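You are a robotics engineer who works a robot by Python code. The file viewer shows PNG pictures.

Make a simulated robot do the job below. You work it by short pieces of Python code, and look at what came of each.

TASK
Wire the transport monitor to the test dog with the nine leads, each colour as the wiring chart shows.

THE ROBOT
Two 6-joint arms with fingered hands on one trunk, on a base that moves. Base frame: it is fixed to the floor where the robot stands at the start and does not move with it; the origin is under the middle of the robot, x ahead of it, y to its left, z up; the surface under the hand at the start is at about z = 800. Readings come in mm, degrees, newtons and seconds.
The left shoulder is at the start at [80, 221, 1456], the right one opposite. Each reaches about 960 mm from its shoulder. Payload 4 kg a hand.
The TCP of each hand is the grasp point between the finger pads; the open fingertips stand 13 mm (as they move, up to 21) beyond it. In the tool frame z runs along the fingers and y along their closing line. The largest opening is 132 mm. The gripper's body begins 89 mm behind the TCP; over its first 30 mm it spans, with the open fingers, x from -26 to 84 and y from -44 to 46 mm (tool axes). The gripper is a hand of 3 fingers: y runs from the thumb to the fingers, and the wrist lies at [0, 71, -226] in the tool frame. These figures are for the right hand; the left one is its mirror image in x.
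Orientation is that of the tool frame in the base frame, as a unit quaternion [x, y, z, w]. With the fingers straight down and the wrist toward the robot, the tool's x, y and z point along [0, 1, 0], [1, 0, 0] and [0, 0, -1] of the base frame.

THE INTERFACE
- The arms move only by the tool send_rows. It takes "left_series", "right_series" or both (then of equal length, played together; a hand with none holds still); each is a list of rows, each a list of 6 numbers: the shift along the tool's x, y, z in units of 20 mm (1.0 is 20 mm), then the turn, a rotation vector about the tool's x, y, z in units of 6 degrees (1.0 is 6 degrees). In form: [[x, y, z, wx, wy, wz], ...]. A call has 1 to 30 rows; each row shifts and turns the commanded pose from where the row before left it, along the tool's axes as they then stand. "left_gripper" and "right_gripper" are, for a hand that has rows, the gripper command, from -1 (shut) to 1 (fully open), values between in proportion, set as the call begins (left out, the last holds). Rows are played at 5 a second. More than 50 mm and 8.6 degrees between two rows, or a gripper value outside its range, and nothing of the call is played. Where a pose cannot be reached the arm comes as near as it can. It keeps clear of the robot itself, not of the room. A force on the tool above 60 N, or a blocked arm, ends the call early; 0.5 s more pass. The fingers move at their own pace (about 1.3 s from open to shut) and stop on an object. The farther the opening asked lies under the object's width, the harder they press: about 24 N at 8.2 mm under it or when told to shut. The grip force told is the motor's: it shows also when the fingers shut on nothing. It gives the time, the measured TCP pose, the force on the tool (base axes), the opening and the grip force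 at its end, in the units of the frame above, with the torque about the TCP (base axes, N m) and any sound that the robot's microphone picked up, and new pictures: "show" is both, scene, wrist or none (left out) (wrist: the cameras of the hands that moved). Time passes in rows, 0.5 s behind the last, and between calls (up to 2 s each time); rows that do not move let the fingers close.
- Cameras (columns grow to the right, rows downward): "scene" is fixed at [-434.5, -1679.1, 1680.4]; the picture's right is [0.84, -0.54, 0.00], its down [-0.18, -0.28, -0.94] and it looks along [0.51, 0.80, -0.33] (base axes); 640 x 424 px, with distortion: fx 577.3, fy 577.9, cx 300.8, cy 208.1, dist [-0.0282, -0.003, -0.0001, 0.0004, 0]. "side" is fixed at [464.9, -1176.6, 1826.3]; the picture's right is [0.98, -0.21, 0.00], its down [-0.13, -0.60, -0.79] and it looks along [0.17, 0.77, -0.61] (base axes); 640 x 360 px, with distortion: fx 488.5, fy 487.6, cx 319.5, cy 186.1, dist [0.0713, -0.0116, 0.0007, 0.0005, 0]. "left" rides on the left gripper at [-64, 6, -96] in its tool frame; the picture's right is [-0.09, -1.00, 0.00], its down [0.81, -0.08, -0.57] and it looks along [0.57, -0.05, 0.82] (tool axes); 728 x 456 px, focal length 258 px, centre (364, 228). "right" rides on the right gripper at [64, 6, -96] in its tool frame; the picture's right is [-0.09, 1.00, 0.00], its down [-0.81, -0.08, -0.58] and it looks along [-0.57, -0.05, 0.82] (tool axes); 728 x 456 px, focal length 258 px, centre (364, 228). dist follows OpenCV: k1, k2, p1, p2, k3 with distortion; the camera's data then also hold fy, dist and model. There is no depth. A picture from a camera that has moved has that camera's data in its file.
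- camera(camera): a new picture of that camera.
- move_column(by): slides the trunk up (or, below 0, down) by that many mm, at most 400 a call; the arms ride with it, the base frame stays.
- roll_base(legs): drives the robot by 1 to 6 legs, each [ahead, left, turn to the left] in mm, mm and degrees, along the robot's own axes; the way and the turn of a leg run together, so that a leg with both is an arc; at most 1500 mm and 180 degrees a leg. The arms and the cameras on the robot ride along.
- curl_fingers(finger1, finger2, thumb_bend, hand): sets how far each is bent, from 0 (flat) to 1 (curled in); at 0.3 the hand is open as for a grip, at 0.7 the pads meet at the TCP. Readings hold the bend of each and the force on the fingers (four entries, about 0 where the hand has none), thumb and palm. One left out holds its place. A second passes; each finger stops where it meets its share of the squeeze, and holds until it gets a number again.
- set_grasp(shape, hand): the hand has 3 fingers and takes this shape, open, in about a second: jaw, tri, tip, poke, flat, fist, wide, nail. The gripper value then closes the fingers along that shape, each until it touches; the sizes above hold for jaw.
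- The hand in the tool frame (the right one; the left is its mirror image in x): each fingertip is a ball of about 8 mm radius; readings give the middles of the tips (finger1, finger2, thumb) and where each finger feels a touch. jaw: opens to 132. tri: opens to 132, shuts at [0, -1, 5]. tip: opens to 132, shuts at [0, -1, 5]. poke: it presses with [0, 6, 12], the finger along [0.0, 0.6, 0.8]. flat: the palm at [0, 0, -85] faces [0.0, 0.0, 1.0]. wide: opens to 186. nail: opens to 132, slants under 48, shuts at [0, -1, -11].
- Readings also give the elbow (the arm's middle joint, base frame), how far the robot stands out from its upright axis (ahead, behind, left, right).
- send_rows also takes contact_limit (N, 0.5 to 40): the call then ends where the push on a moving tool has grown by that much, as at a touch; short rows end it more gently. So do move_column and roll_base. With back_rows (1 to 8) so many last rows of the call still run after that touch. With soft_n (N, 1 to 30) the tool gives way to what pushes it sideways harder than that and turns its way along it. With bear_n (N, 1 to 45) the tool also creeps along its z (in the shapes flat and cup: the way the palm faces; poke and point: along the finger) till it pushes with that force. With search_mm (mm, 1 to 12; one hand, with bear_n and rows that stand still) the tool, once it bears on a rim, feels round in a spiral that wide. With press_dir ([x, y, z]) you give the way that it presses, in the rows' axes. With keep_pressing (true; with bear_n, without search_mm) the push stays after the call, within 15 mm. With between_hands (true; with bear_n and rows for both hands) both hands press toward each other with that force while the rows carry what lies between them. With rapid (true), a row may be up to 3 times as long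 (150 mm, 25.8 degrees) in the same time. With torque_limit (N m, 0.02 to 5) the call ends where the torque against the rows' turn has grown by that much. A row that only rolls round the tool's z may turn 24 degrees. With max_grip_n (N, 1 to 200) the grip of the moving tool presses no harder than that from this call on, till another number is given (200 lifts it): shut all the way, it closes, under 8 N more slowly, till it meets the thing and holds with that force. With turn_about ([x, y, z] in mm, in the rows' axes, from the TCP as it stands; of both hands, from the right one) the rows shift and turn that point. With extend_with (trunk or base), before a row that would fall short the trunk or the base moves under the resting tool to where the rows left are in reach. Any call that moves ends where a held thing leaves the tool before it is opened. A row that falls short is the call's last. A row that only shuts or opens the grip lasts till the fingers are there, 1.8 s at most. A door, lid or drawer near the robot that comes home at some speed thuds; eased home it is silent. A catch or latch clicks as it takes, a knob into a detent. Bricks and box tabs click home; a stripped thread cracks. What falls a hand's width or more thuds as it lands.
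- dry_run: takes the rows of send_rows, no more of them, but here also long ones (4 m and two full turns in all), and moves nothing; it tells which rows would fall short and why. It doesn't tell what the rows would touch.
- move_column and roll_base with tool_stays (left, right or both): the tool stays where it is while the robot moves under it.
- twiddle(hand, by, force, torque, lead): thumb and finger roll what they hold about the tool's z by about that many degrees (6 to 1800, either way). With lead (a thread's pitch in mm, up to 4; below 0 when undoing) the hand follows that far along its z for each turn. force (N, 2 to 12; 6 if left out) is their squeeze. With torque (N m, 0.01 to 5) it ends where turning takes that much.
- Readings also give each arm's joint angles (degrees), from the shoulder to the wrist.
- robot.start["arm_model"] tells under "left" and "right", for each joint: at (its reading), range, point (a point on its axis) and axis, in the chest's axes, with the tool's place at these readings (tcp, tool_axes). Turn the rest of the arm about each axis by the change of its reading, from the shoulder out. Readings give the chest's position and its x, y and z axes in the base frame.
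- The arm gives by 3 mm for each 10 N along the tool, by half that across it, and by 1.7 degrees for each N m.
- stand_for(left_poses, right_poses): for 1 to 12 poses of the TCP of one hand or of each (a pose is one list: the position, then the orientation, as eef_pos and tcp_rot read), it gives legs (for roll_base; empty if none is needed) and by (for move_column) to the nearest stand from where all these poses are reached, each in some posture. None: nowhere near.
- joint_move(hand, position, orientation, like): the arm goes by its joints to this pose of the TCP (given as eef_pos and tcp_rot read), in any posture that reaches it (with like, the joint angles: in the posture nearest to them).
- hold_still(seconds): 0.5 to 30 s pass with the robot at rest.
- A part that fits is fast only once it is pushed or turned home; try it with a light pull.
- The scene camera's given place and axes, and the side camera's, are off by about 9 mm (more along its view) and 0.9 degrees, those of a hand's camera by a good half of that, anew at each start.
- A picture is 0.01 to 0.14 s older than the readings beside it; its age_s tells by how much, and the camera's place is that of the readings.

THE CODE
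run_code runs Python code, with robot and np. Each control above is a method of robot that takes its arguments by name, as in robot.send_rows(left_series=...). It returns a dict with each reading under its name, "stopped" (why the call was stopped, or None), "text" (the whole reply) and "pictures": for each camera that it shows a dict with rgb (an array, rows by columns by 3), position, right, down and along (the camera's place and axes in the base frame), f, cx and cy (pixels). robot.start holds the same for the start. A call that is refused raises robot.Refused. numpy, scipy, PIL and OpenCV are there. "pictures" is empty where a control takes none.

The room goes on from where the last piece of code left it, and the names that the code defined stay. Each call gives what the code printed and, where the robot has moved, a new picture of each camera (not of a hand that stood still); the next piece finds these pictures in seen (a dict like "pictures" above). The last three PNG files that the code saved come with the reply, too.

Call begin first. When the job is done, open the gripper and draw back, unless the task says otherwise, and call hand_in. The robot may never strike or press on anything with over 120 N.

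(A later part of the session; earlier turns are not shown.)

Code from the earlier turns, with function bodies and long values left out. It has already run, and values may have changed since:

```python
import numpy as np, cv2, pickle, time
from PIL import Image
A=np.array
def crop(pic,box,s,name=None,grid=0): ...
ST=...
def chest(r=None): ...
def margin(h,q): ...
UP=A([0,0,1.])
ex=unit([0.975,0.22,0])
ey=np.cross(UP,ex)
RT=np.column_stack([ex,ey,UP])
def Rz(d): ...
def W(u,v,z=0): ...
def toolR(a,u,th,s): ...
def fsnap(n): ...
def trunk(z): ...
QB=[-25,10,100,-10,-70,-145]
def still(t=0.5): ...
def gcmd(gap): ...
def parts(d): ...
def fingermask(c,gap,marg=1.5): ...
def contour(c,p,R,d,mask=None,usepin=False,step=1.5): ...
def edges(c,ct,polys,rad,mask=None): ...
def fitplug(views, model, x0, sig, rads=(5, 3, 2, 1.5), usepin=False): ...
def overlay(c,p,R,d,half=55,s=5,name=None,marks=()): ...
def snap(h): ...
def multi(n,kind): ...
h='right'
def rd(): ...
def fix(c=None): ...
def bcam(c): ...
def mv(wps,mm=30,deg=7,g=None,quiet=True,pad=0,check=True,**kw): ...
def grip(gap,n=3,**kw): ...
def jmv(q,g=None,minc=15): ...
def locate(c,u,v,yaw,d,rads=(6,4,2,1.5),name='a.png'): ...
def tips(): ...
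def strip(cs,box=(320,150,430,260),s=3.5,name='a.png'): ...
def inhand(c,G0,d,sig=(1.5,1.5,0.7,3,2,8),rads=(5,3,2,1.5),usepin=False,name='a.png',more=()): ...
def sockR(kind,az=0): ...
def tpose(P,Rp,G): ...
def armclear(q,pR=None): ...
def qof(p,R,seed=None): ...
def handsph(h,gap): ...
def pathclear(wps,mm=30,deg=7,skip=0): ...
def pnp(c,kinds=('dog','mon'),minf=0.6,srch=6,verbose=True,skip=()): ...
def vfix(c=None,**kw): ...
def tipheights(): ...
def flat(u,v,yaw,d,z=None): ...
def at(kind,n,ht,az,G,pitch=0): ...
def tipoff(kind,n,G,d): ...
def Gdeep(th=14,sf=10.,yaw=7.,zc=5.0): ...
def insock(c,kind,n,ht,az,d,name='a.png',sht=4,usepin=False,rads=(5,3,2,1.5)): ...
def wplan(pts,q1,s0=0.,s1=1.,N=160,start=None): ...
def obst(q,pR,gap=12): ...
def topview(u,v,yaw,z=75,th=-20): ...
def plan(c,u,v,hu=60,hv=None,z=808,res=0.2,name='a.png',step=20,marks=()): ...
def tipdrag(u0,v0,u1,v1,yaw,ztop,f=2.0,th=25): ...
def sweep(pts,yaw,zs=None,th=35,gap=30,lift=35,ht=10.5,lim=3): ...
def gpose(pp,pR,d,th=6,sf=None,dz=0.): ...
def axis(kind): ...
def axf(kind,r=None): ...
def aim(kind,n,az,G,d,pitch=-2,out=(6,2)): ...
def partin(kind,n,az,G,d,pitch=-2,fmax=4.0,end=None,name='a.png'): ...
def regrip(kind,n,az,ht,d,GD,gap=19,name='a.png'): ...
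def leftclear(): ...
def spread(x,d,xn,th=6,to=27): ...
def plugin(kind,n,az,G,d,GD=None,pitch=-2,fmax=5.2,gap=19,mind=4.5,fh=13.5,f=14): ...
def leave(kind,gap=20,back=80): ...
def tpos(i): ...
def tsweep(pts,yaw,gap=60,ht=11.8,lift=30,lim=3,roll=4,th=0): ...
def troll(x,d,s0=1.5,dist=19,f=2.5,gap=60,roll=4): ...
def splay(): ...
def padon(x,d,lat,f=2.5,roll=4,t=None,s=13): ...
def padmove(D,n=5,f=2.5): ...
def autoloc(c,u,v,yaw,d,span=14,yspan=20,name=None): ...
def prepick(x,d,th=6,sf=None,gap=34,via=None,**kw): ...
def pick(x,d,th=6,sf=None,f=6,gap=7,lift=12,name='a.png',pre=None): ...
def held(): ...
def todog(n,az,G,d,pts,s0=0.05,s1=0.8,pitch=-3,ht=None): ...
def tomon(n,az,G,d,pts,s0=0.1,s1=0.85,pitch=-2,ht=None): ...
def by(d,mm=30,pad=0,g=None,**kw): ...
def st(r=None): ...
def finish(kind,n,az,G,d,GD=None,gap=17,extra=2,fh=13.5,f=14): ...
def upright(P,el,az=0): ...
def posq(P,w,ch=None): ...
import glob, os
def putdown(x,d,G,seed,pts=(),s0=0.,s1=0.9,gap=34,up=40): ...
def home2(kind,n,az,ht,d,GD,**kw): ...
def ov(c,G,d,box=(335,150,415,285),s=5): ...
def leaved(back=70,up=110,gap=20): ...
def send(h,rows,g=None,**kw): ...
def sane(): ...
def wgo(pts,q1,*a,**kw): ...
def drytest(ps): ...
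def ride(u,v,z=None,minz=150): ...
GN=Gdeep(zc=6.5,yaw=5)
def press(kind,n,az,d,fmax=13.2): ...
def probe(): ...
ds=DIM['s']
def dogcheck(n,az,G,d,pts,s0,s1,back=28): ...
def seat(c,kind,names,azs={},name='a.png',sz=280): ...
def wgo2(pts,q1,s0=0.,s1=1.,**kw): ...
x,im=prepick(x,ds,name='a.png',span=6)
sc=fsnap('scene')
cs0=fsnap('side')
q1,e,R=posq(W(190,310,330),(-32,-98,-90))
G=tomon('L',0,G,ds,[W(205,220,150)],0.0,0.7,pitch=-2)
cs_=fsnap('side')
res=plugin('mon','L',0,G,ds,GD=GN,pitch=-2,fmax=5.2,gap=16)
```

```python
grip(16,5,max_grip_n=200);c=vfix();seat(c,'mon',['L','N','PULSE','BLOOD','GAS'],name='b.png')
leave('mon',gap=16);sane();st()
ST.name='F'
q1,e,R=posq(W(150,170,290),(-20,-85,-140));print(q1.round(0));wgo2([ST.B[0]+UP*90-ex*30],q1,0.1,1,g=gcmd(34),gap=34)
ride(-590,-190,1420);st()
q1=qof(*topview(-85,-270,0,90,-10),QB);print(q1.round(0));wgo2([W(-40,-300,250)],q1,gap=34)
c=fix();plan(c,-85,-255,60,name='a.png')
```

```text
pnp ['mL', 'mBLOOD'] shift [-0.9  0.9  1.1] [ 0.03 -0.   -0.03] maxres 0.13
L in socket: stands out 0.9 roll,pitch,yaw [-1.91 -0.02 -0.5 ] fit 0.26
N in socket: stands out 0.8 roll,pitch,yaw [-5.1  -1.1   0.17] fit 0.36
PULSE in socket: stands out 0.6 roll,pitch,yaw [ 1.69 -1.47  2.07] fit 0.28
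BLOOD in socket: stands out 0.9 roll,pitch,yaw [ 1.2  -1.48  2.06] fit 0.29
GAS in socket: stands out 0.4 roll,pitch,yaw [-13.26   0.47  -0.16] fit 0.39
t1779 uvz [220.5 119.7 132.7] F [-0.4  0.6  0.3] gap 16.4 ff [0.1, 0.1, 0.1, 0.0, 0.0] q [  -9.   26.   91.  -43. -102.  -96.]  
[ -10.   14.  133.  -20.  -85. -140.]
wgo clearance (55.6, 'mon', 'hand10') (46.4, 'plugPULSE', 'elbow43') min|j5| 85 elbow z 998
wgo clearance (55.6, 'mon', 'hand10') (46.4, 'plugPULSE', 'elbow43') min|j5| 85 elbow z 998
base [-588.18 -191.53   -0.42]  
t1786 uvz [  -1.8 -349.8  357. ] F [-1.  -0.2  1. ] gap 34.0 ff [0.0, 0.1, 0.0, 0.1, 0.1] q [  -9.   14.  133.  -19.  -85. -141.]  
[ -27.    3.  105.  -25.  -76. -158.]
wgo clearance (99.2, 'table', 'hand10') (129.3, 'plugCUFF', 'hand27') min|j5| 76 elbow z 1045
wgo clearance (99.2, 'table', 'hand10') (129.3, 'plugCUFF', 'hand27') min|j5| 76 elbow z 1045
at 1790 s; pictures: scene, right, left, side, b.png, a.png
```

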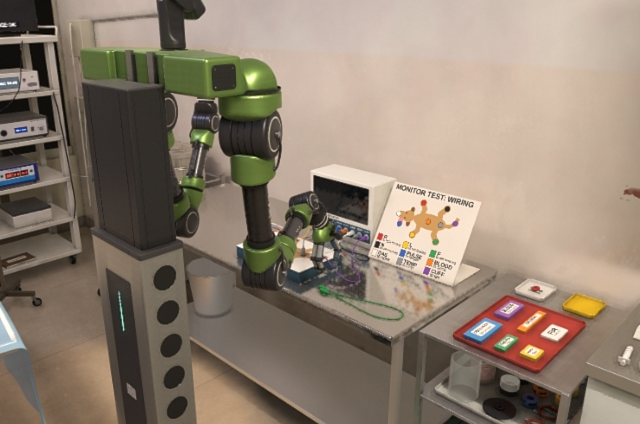

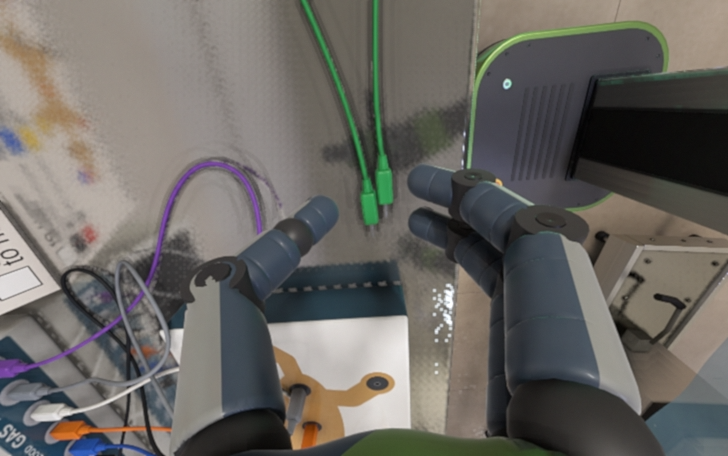

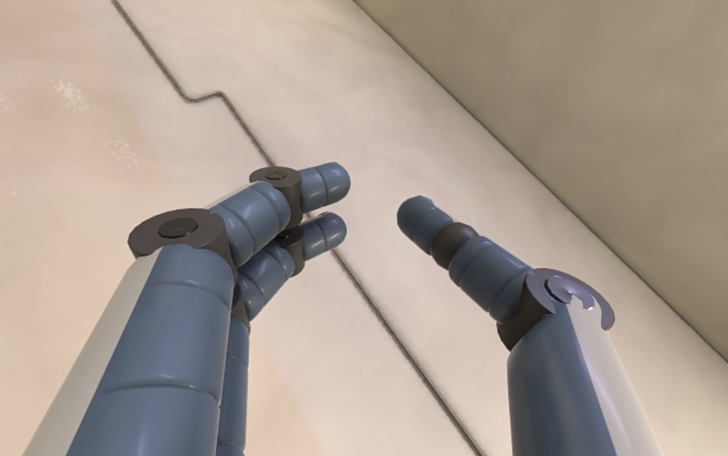

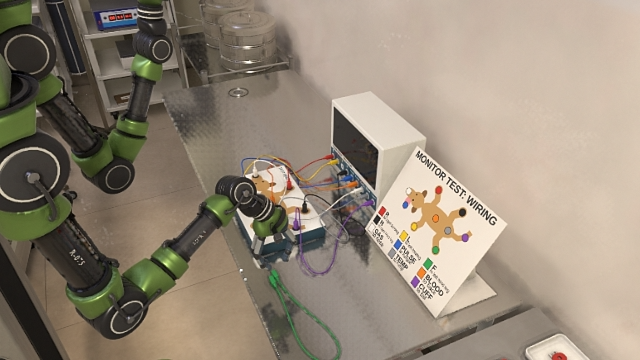

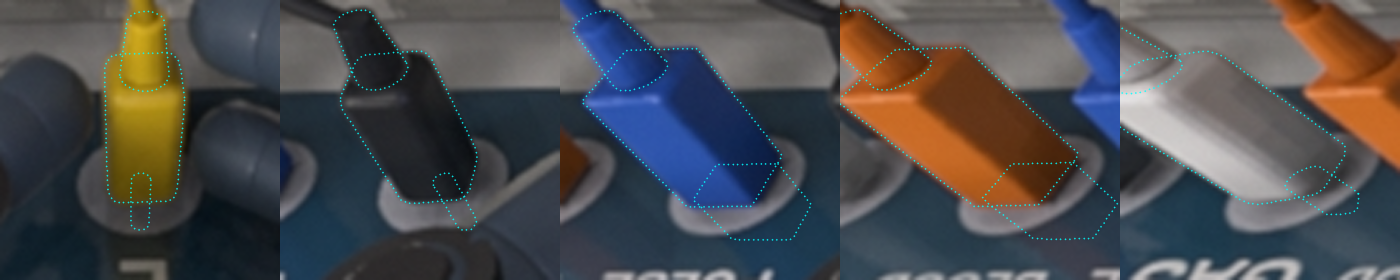

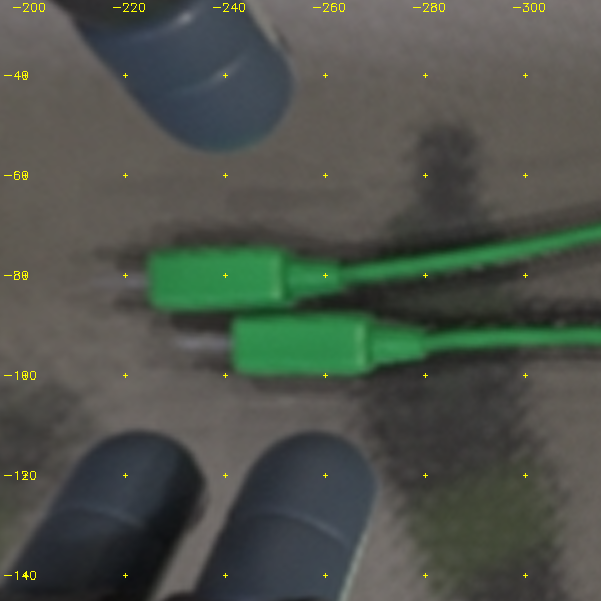

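```python
R_=toolR(ey,UP,25,-1);p_=W(-80.5,-238,ST.zs+12-800+9)-R_@A([12,23.,5]);print(qof(p_,R_).round(0),armclear(qof(p_+ey*35,R_),(p_+ey*35,R_)))
tipdrag(-80.5,-238,-77,-203,0,ST.zs+12)
mv(topview(-80,-245,0,80,-5),pad=2);c=fix();plan(c,-85,-235,60,name='a.png');os.remove('b.png')
```

```text
[ -13.    1.   94.   13.  -51. -162.] {'tips': (8, 'dog'), 'fing': (12, 'dog'), 'body': (78, 'table'), 'wrist': (141, 'dog'), 'fore': (181, 'dog'), 'elbow': (225, 'table'), 'upper': (320, 'table')}
t1794 uvz [ -56.7 -228.3   30.1] F [-0.4 -0.1  0.5] gap 29.3 ff [0.0, 0.0, 0.0, 0.1, 0.1] q [ -13.    1.   94.   13.  -51. -162.] STOP:touch 
touch at 1.9
t1797 uvz [ -54.1 -193.2   27.1] F [-0.9  0.  -0.4] gap 29.7 ff [0.0, 0.0, 0.0, 0.0, 0.0] q [ -18.    3.   92.    9.  -50. -156.]
at 1799 s; pictures: scene, right, side, a.png
```

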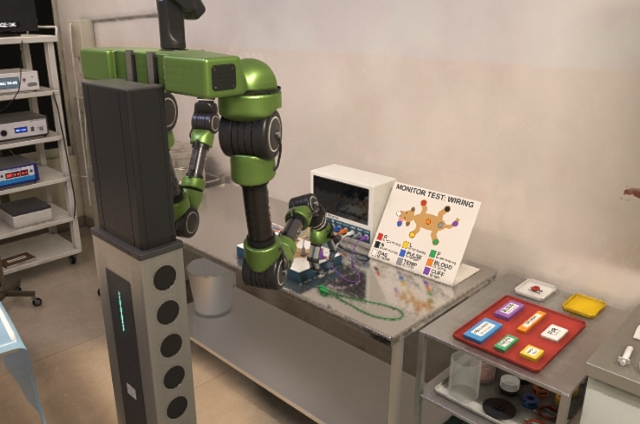

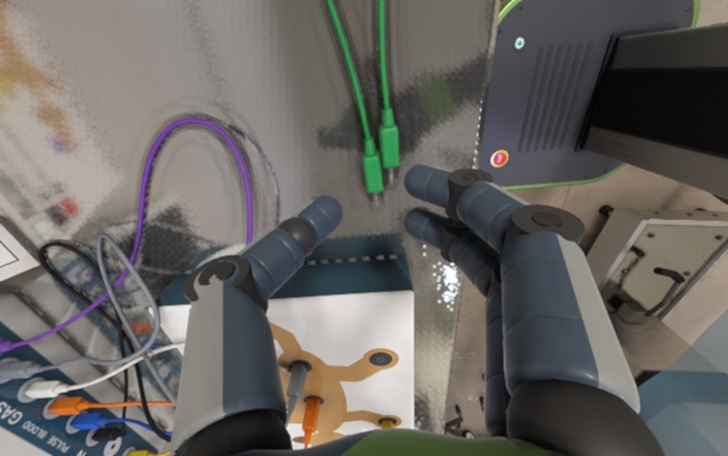

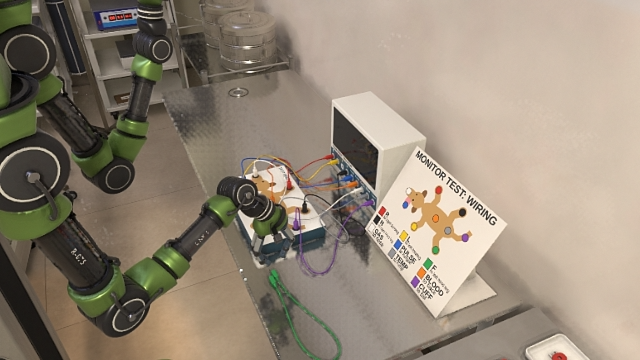

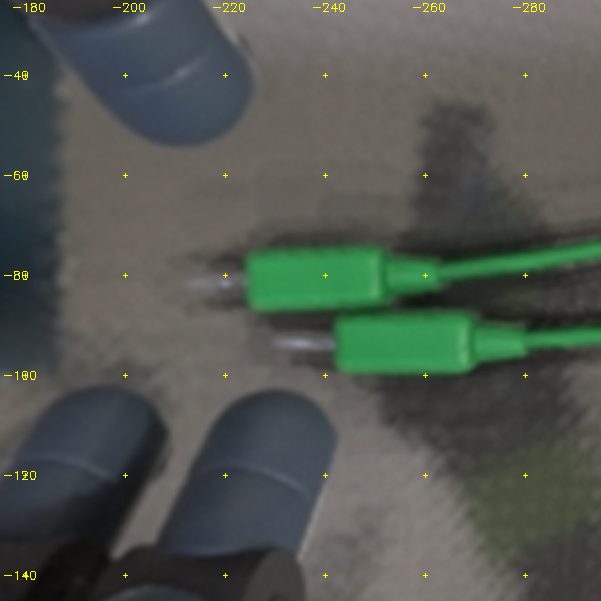

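```python
def drag2(u0,v0,u1,v1,yaw=0,f=2.0,th=25,n=7):
    R=Rz(yaw)@toolR(ey,UP,th,-1);t=A([12,23.,5]);P0=W(u0,v0,ST.zs+12-800+8)-R@t
    mv([(P0+UP*25,R),(P0+UP*6,R)],pad=2,g=gcmd(30));fix();mv((P0+UP*3,R),pad=1)
    for k in range(12):
        r=by(-UP*0.7,pad=3)
        if r['right_finger forces'][0]>f-0.5 or r['right_mean force'][2]>f+1:break
    print('touch',(ST.B[0]-P0)[2].round(1));st();D=W(u1,v1)-W(u0,v0);fs=[]
    for k in range(n):
        dz=np.clip((ST.r['right_finger forces'][0]-f)*0.35,-0.5,0.8)
        r=by(D/n+UP*dz,mm=2.5,pad=2);fs.append((r['right_finger forces'][0],(A(r['right_mean force'])@RT).round(1).tolist()))
    print(fs);by(UP*25)
drag2(-80.6,-241,-77,-206)
mv(topview(-80,-245,0,80,-5),pad=2);c=fix();plan(c,-85,-235,60,name='a.png')
```

```text
touch 0.2
t1805 uvz [ -58.  -232.3   30.7] F [-0.2  0.2  2.7] gap 29.1 ff [1.8, 0.1, 0.0, 0.0, 0.0] q [ -12.    1.   94.   14.  -52. -163.]  
[(2.9, [-0.3, -0.9, 2.4]), (3.2, [-0.4, -0.7, 2.4]), (0.6, [-0.3, 0.1, 0.3]), (0.0, [-0.0, 0.2, 2.2]), (0.1, [-0.0, 0.2, -0.1]), (0.0, [-0.2, 0.3, 0.1]), (0.1, [-0.6, 0.6, -0.2])]
at 1816 s; pictures: scene, side, a.png
```

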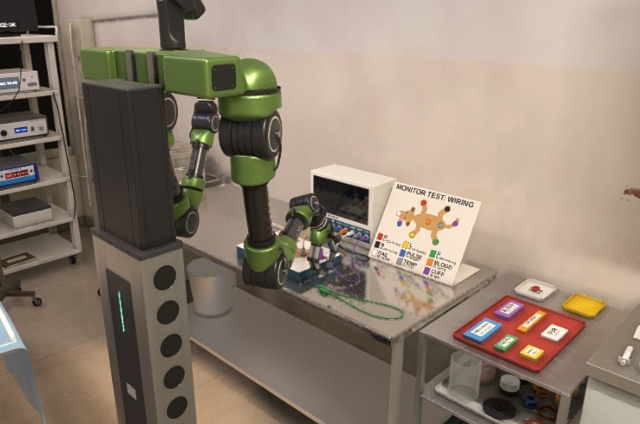

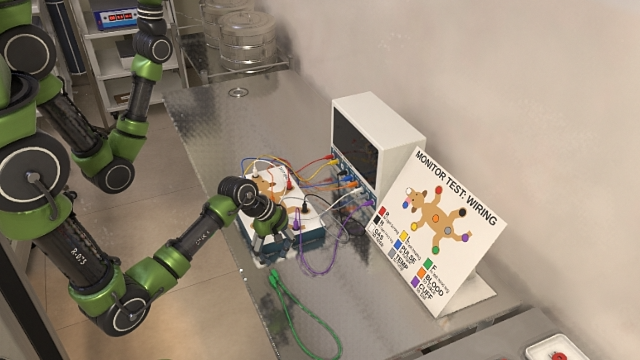

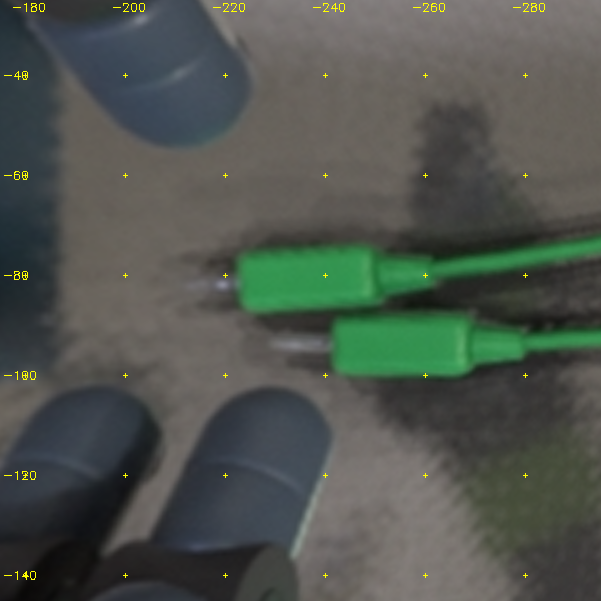

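```python
def sweep2(pts,yaw=0,th=35,ht=10.5,mm=3):
    R=Rz(yaw)@toolR(ey,UP,th,-1);t=A([12,23.,5]);PP=[W(u,v,ST.zs-800+ht)-R@t for u,v in pts]
    mv((PP[0]+UP*30,R),g=gcmd(30),pad=2);fix();mv((PP[0]+UP*12,R),pad=1)
    for z in(7,4,2,0):
        r=mv((PP[0]+UP*z,R),mm=3,pad=2)
        if max(r['right_finger forces'])>1.5:print('touch at',z);st();by(UP*20);return
    cs=[snap(h)]
    for p in PP[1:]:
        r=mv((p,R),mm=mm,pad=2,contact_limit=4);cs.append(snap(h));print(r['right_finger forces'][:5])
        if r['stopped']:break
    by(UP*30,mm=10);return cs
cs=sweep2([(-98,-217),(-96.5,-236),(-70,-236)])
mv(topview(-80,-245,0,80,-5),pad=2);c=fix();plan(c,-80,-245,60,name='a.png')
if cs:strip(cs,(330,100,480,270),2.3,name='b.png')
```

```text
[0.0, 0.1, 0.1, 0.1, 0.1]
[0.1, 0.1, 0.0, 0.0, 0.1]
at 1829 s; pictures: scene, side, a.png, b.png
```

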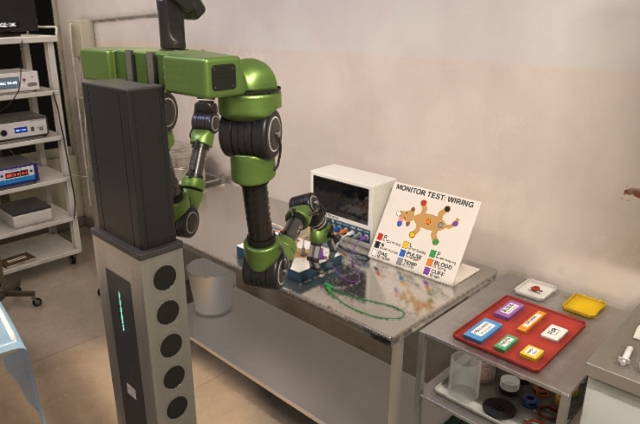

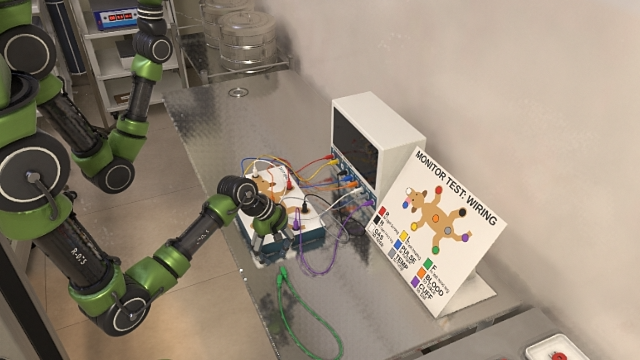

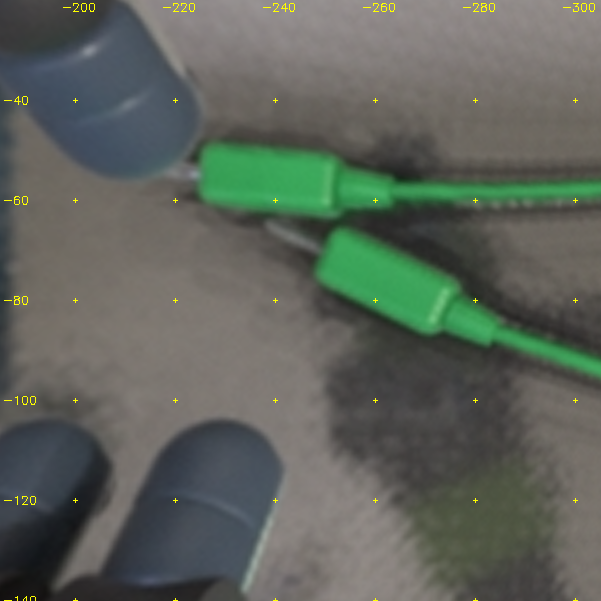

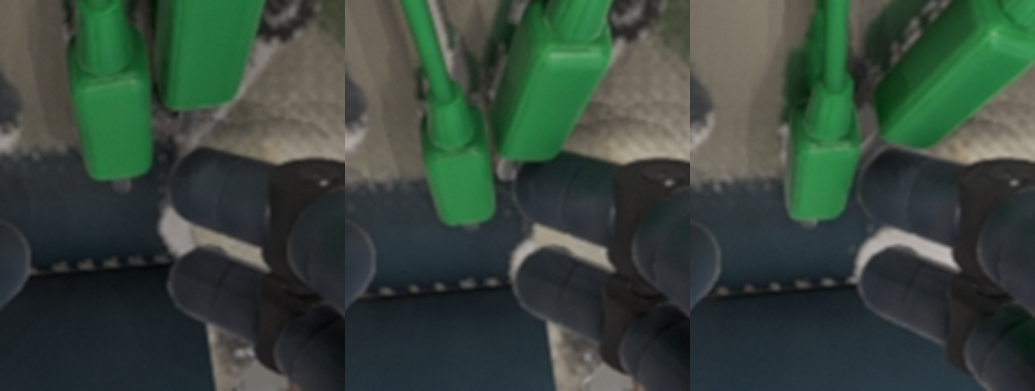

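```python
cs=sweep2([(-73,-225),(-56,-227),(-36,-236)])
mv(topview(-55,-250,0,80,-5),pad=2);c=fix();plan(c,-55,-250,60,name='a.png');os.remove('b.png')
```

```text
[0.0, 0.1, 0.1, 0.0, 0.0]
[1.0, 0.1, 0.0, 0.1, 0.0]
at 1843 s; pictures: scene, right, side, a.png
```

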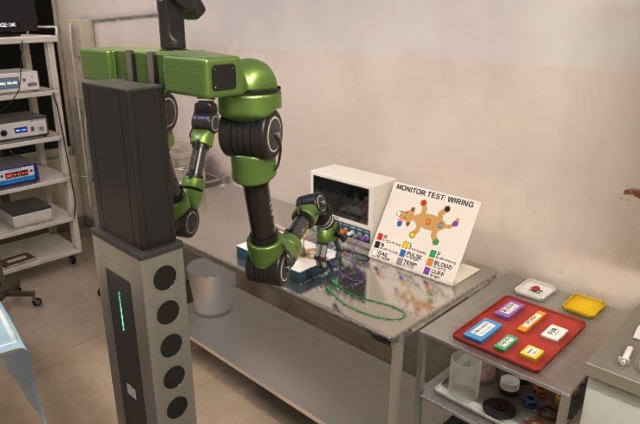

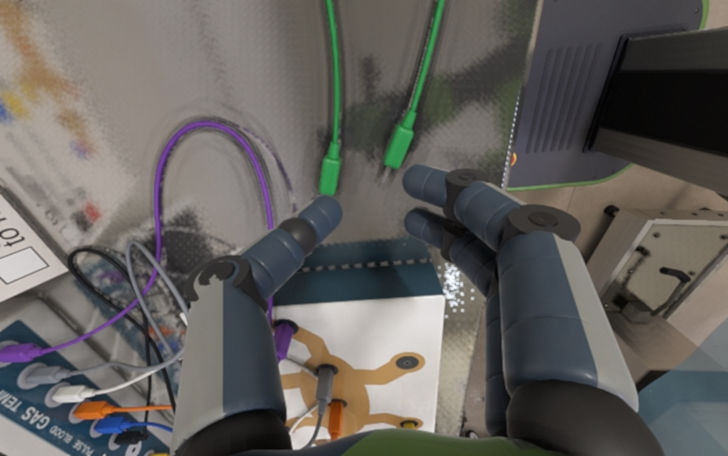

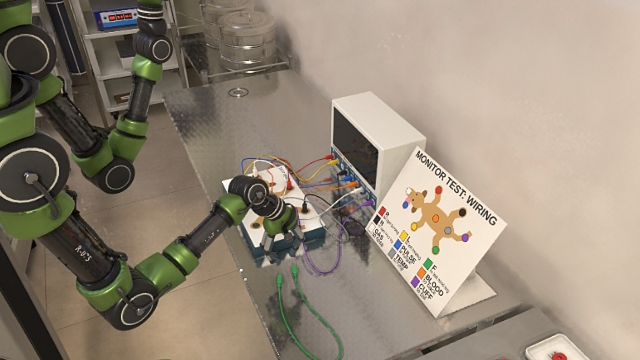

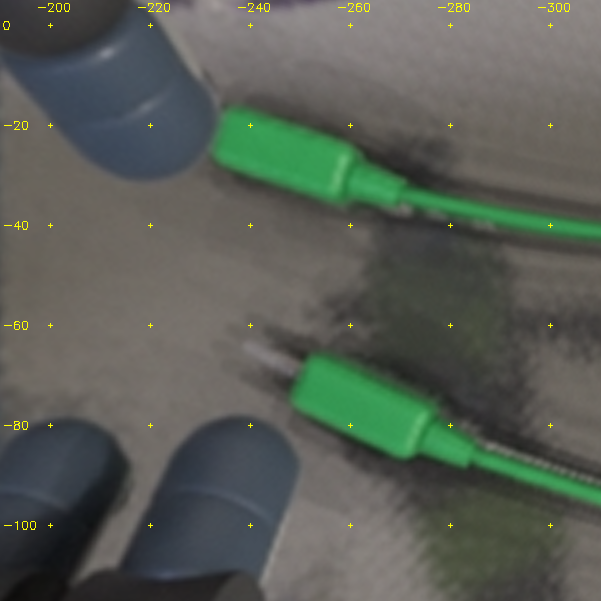

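```python
x,im=prepick((-70.5,-250,-24),ds,via=45,name=None,span=6);G=pick(x,ds,pre=im,name='b.png')
q1,e,R=posq(W(-20,-430,230),(-5,-78,-120));print(q1.round(0),margin(h,q1),(R@G[1][:,0])@RT)
wgo2([W(-70,-280,90)],q1,0.15,1.0,mm=15,deg=4);held();st()
ride(-616,90);held();trunk(1345);ST.B=rd();ST.off=np.zeros(3);st();az=10
ok=dogcheck('F',az,G,ds,[W(-65,-130,190)],0.0,0.7)
cs_=fsnap('side');crop(cs_,(200,150,400,360),3.5,name='a.png')
```

```text
match [   0.71  -69.   -247.5   -26.  ]
plug [ -69.6  -248.36  -25.7 ] fit 0.28
t1848 uvz [ -75.8 -260.4   13.4] F [-0.1  0.3 -0.2] gap 18.6 ff [0.0, 0.0, 0.1, 0.0, 0.1] q [ -23.    2.   94.  -26.  -68. -126.] STOP:touch 
touch -0.3 over plan
[0.8, 0.1, 0.0, 0.1, 2.4, 0.0] [[16.3, 15.6, 14.5], None, [5.3, -19.8, 14.7]]
in hand dx [-0.02 -0.14  0.03  0.04 -0.03 -0.22] fit 0.25 front [-12.37  -0.38  10.9 ] axis [-0.99 -0.    0.1 ]
t1852 uvz [ -76.3 -260.2   25. ] F [ 0.1 -0.2  0. ] gap 9.5 ff [2.7, 2.3, 0.0, 0.1, 5.1] q [ -23.    2.   96.  -26.  -69. -126.]  
   tips [[11.2, 11.9, 5.8], [-12.3, 13.5, 5.2], [0.6, -13.3, 3.8]] touch [[11.0, 6.2, 5.4], [-12.2, 7.7, 4.1], [-0.6, -6.0, 4.1]] gf 6.0
in hand dx [-0.37  0.28  0.06 -1.34 -0.46  1.82] fit 0.37 front [-12.01   0.82  10.7 ] axis [-0.99  0.03  0.1 ]
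[   9.    2.  125.   -5.  -78. -120.] 22.239731086611187 [0.7  0.47 0.54]
wgo clearance (33.5, 'table', 'hand0') (140.6, 'plugCUFF', 'hand30') min|j5| 69 elbow z 1042
wgo clearance (33.5, 'table', 'hand0') (140.6, 'plugCUFF', 'hand30') min|j5| 69 elbow z 1042
t1857 uvz [ -21.5 -432.1  228.5] F [ 0.1  0.  -0.4] gap 8.9 ff [2.7, 2.2, 0.1, 0.0, 4.8] q [  10.    1.  125.   -5.  -77. -120.]  
base [-619.12   94.8    -0.42]  
t1861 uvz [ -49.6 -148.7  158.2] F [-1.  -0.3 -0.6] gap 8.5 ff [2.9, 2.2, 0.1, 0.1, 5.1] q [  10.    1.  125.   -4.  -77. -120.]  
[  8. -20. 109.  84. -56.   9.]
wgo clearance (49.1, 'dog', 'hand10') (61.4, 'plugCUFF', 'hand20') min|j5| 56 elbow z 967
every row is in reach
right fingertips at the last pose, as now bent (base frame): [[498.0, -103.0, 884.0], [494.0, -109.0, 861.0], [484.0, -83.0, 870.0]]
at 1861 s; pictures: scene, right, left, side, b.png, a.png
```

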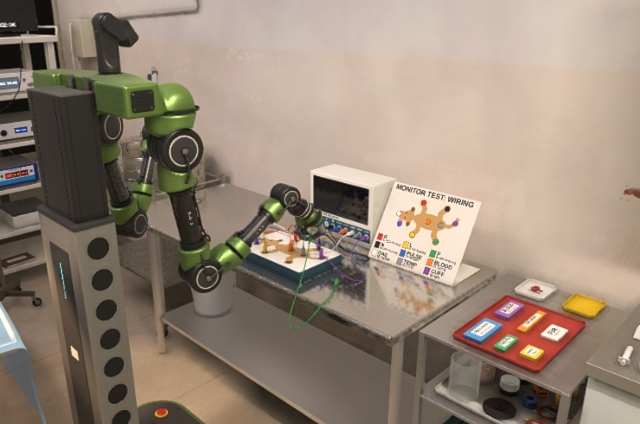

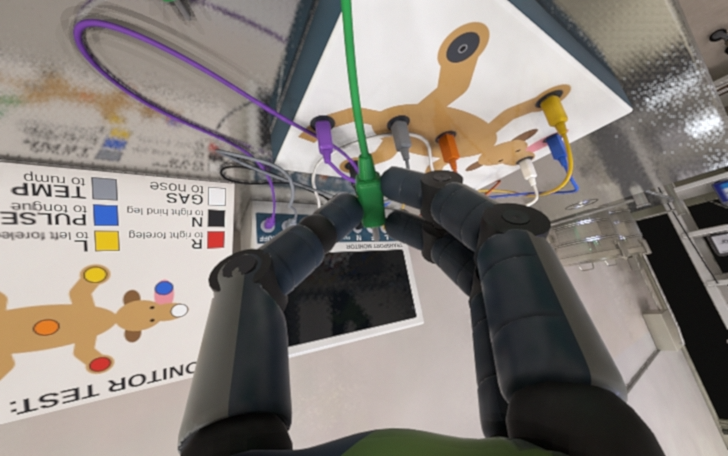

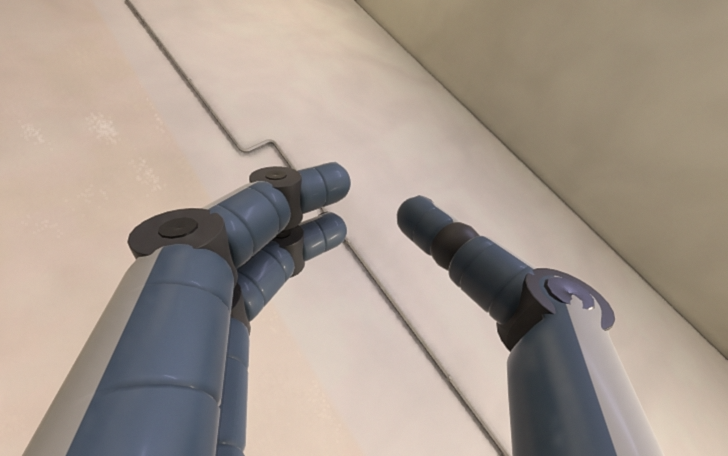

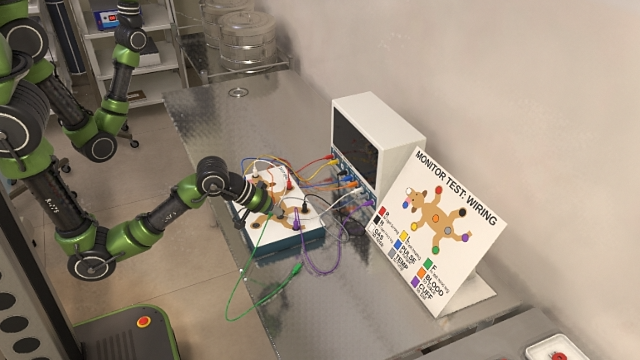

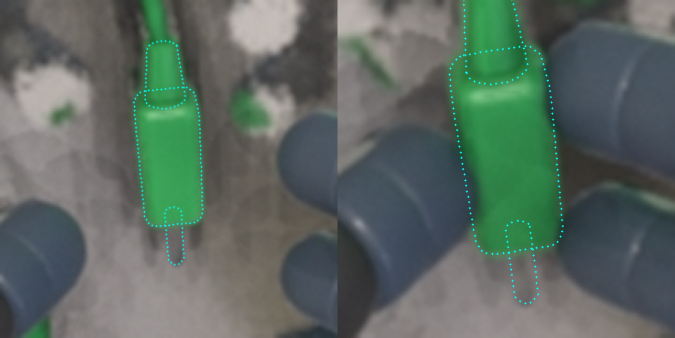

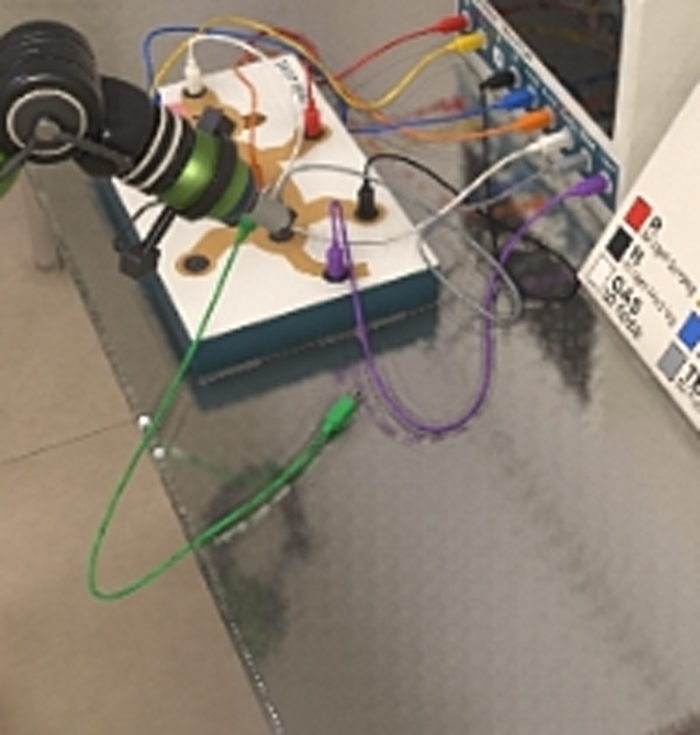

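```python
q1,e,R=posq(W(90,-250,390),(5,-78,-100));print(q1.round(0),margin(h,q1),(R@G[1][:,0])@RT)
wgo2([W(-20,-170,290)],q1,0.1,1.0,mm=15,deg=4);held();st()
cs_=fsnap('side');crop(cs_,(200,100,420,360),3,name='a.png');os.remove('b.png')
```

```text
[  20.   29.  116.    5.  -78. -100.] 31.38744421432358 [0.47 0.08 0.88]
wgo clearance (123.1, 'dog', 'hand0') (61.3, 'plugCUFF', 'hand20') min|j5| 77 elbow z 970
wgo clearance (123.1, 'dog', 'hand0') (61.3, 'plugCUFF', 'hand20') min|j5| 77 elbow z 970
t1866 uvz [  90.9 -250.5  387.7] F [ 0.3  0.6 -0.1] gap 8.5 ff [2.9, 2.2, 0.0, 0.0, 5.1] q [  21.   28.  116.    6.  -78. -100.]
at 1866 s; pictures: scene, right, side, a.png
```

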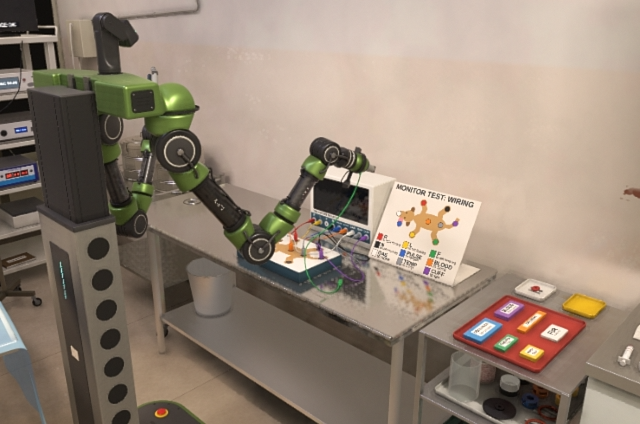

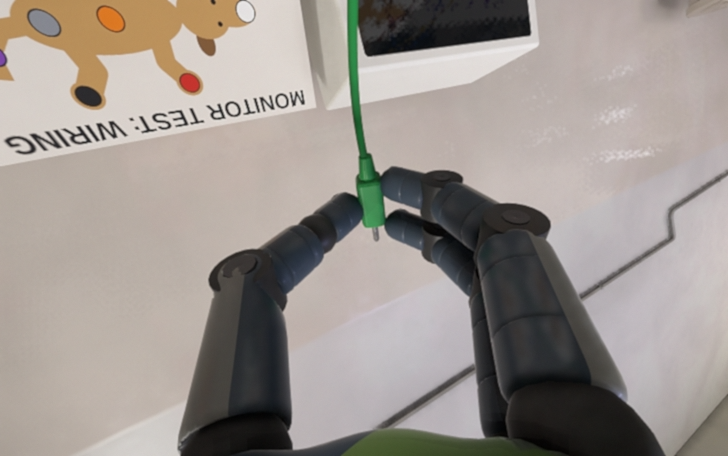

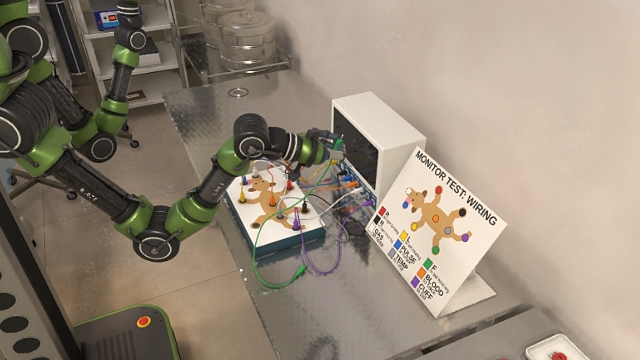

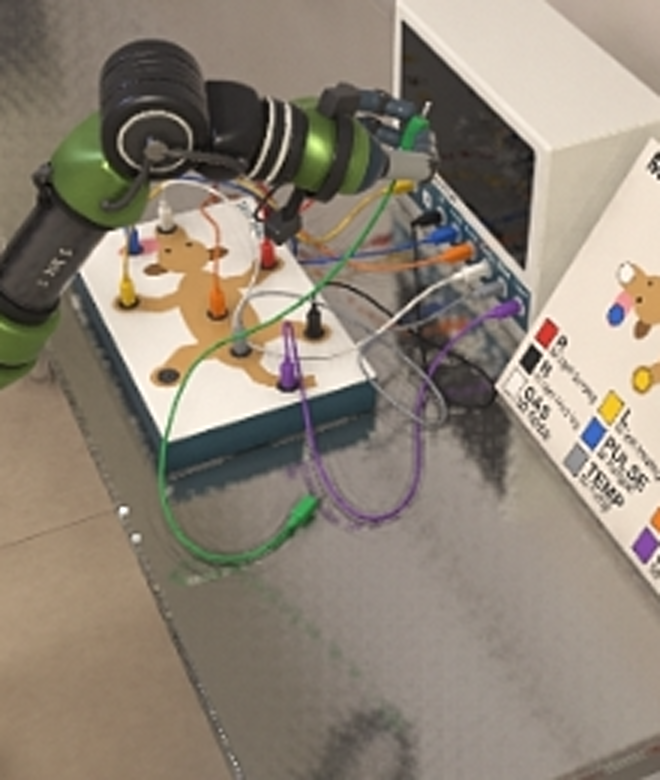

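```python
q1,e,R=posq(W(170,-480,420),(15,-78,-85));print(q1.round(0),e,margin(h,q1),(R@G[1][:,0])@RT)
wgo2([],q1,mm=15,deg=4);held();cs0=fsnap('side')
q1,e,R=posq(W(90,-370,260),(78,-70,8));print(q1.round(0),e,margin(h,q1),(R@G[1][:,0])@RT)
wgo2([],q1,mm=15,deg=4);held();st()
cs_=fsnap('side');Image.fromarray(np.hstack([crop(cs0,(220,100,460,360),2.4),crop(cs_,(220,100,460,360),2.4)])).save('a.png')
```

```text
[ 36.  55.  72.  15. -78. -85.] 0.0012570846954017643 37.0 [ 0.53 -0.45  0.71]
wgo clearance (231.0, 'table', 'upper48') (260.2, 'plugCUFF', 'hand0') min|j5| 78 elbow z 1034
wgo clearance (231.0, 'table', 'upper48') (260.2, 'plugCUFF', 'hand0') min|j5| 78 elbow z 1034
[ 35.  17.  91.  78. -70.   8.] 0.016197264293629984 45.0 [ 0.14 -0.27 -0.95]
wgo clearance (191.4, 'table', 'elbow43') (206.3, 'plugCUFF', 'hand30') min|j5| 70 elbow z 1000
wgo clearance (191.4, 'table', 'elbow43') (206.3, 'plugCUFF', 'hand30') min|j5| 70 elbow z 1000
t1881 uvz [  90.  -369.7  259.2] F [-0.2 -0.3 -0.2] gap 9.2 ff [3.5, 2.9, 0.0, 0.1, 6.3] q [ 35.  17.  90.  78. -70.   7.]
at 1881 s; pictures: scene, right, side, a.png
```

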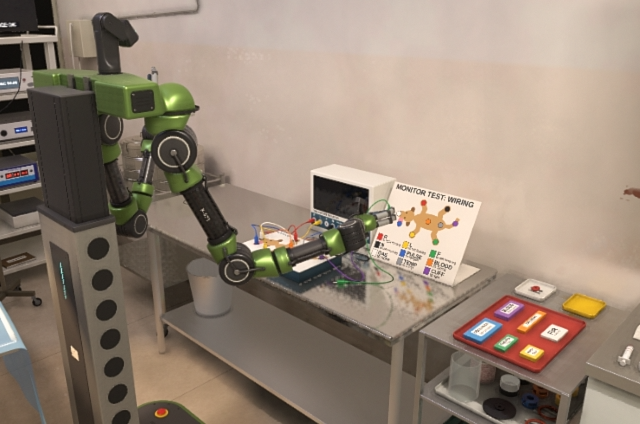

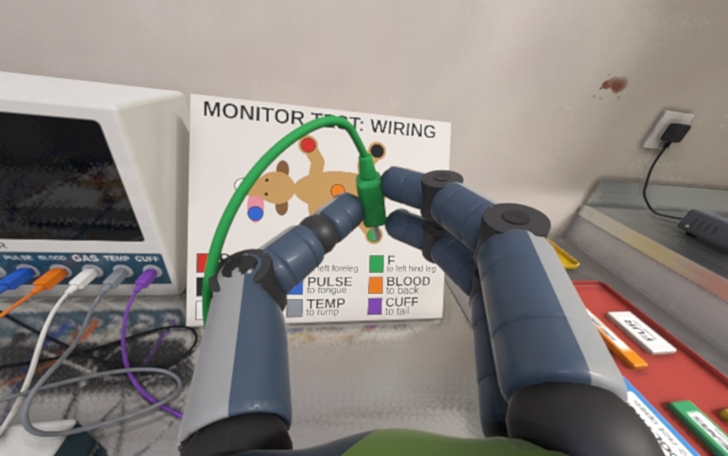

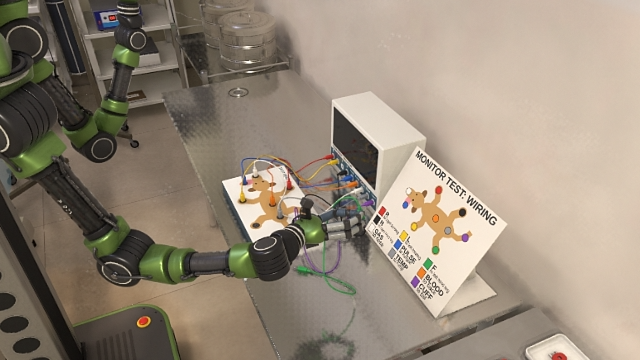

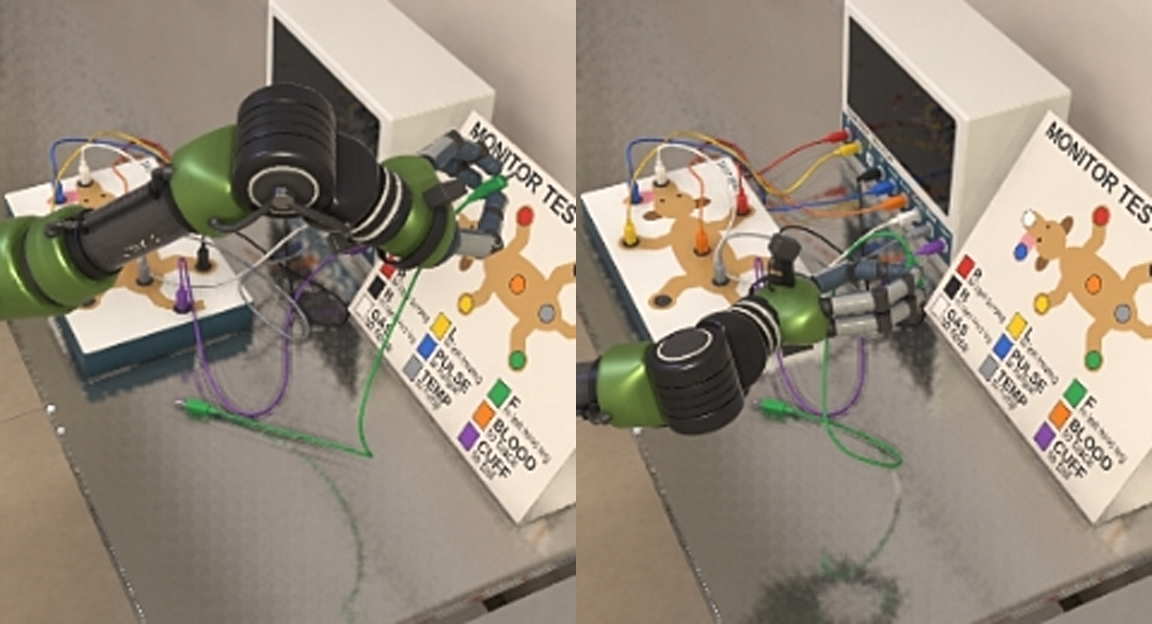

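```python
pts=[W(-30,-330,240),W(-80,-200,190)]
ok=dogcheck('F',az,G,ds,pts,0.0,0.9);assert ok
G=todog('F',az,G,ds,pts,0.0,0.9,-3)
cs_=fsnap('side');crop(cs_,(200,140,400,340),3.5,name='b.png');tips()
```

```text
[  8. -21. 110.  84. -56.   9.]
wgo clearance (75.3, 'dog', 'hand13') (64.2, 'plugTEMP', 'hand0') min|j5| 56 elbow z 967
every row is in reach
right fingertips at the last pose, as now bent (base frame): [[498.0, -103.0, 884.0], [494.0, -109.0, 861.0], [485.0, -83.0, 870.0]]
at depth [  8. -20. 103.  88. -55.   2.] {'tips': (0, 'dog'), 'fing': (0, 'dog'), 'body': (58, 'table'), 'wrist': (89, 'table'), 'fore': (116, 'table'), 'elbow': (324, 'table'), 'upper': (436, 'table')} (65.8, 'plugTEMP', 'hand0')
wgo clearance (75.3, 'dog', 'hand13') (64.2, 'plugTEMP', 'hand0') min|j5| 56 elbow z 967
t1889 uvz [-79.6 -68.8  95.9] F [ 0.4  0.2 -1.5] gap 9.2 ff [3.5, 3.0, 0.0, 0.1, 6.5] q [  9. -20. 108.  85. -56.   8.]  
pnp ['dF', 'dN', 'dPULSE', 'dBLOOD', 'mR', 'mL', 'mF', 'mN', 'mPULSE', 'mBLOOD', 'mGAS', 'mTEMP', 'mCUFF'] shift [0.2 0.3 0.4] [ 0.03 -0.   -0.  ] maxres 0.26
in hand dx [-0.3  -0.4  -0.32 -0.84  0.07  0.42] fit 0.37 front [-11.69   0.52  10.99] axis [-0.99  0.04  0.1 ]
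   tips [[11.2, 13.1, 4.7], [-12.3, 13.5, 5.2], [0.3, -13.1, 3.9]] touch [[10.7, 5.9, 5.5], [-12.0, 6.9, 5.0], [-0.2, -5.8, 3.8]] gf 5.9
at 1890 s; pictures: scene, right, side, a.png, b.png
```

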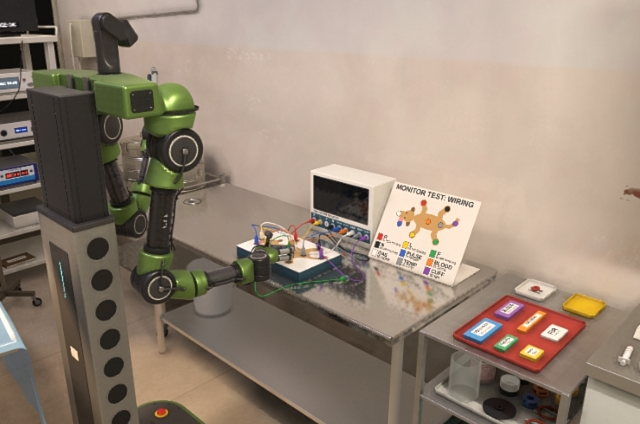

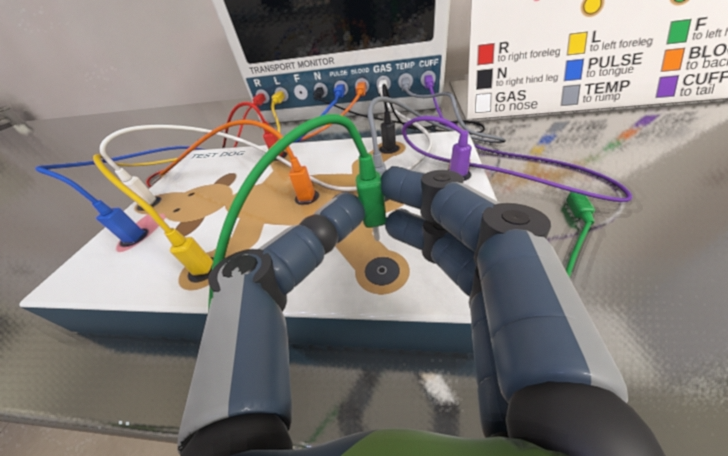

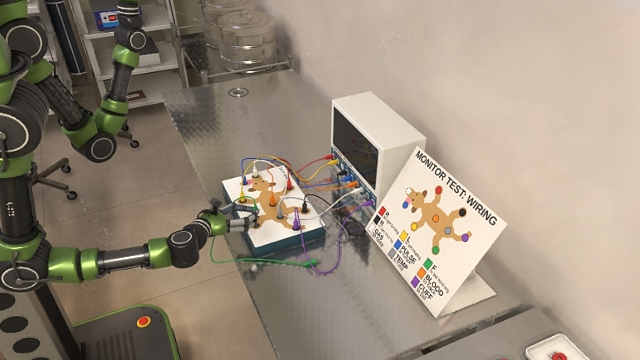

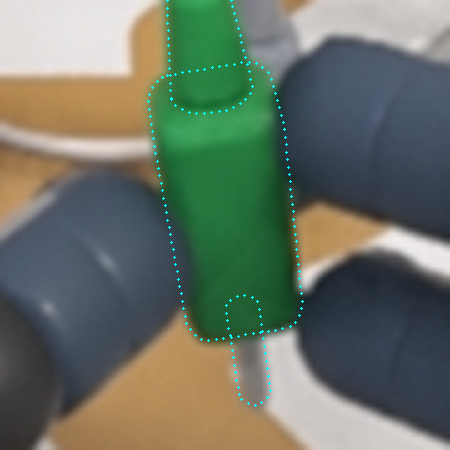

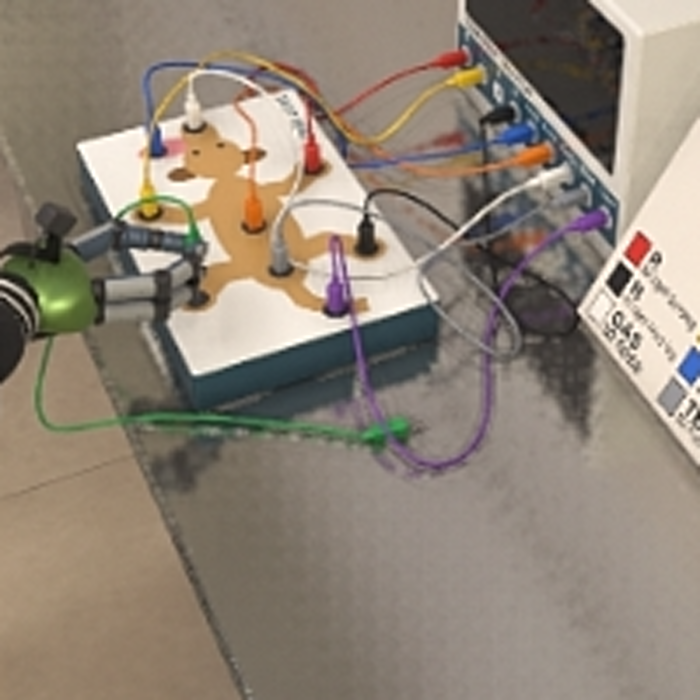

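```python
os.remove('b.png')
res=plugin('dog','F',az,G,ds,pitch=-2,fmax=5.2);print(res)
```

```text
tip [-0.1  0.1  3. ]
in hand dx [-0.15  0.06 -0.01 -0.05 -1.39 -1.3 ] fit 0.37 front [-11.59   0.2   10.53] axis [-1.    0.01  0.07]
forces [-0.3, 1.2, 3.1, 3.0, 4.3, 4.9] tip [-0.5  0.6 -6.6] 
t1898 uvz [-80.9 -69.5  63.6] F [-0.9 -0.2  4.9] gap 9.3 ff [3.6, 4.0, 0.0, 0.1, 6.6] q [  9. -20. 101.  91. -55.  -2.]  
in socket: stands out 7.3 roll,pitch,yaw [ 2.19 -1.03 -0.1 ] fit 0.31
t1905 uvz [-78.5 -68.6  71.8] F [-0.3  0.6 -0.1] gap 7.9 ff [6.1, 5.8, 0.0, 0.1, 13.5] q [ 10. -18. 108.  73. -63.  11.]  
forces [2.3, 5.9, 8.3, 10.9, '8.8*', 8.9, 9.8, 11.9] heard: snap
t1912 uvz [-77.4 -68.5  65.5] F [-0.3  2.9 11.9] gap 8.0 ff [7.1, 5.6, 0.0, 0.1, 15.3] q [ 11. -18. 106.  74. -63.   9.]  
in socket: stands out 0.5 roll,pitch,yaw [ 2.76 -0.15 -1.8 ] fit 0.34
t1914 uvz [-78.  -68.9  66.1] F [0.9 3.5 0.1] gap 8.0 ff [5.8, 5.6, 0.1, 0.1, 14.5] q [ 11. -18. 107.  74. -63.  10.]  
('heard: snap', array([ 0.54,  2.76, -0.15, -1.8 ,  0.24, -0.  ]))
at 1914 s; pictures: scene, right, side, a.png
```

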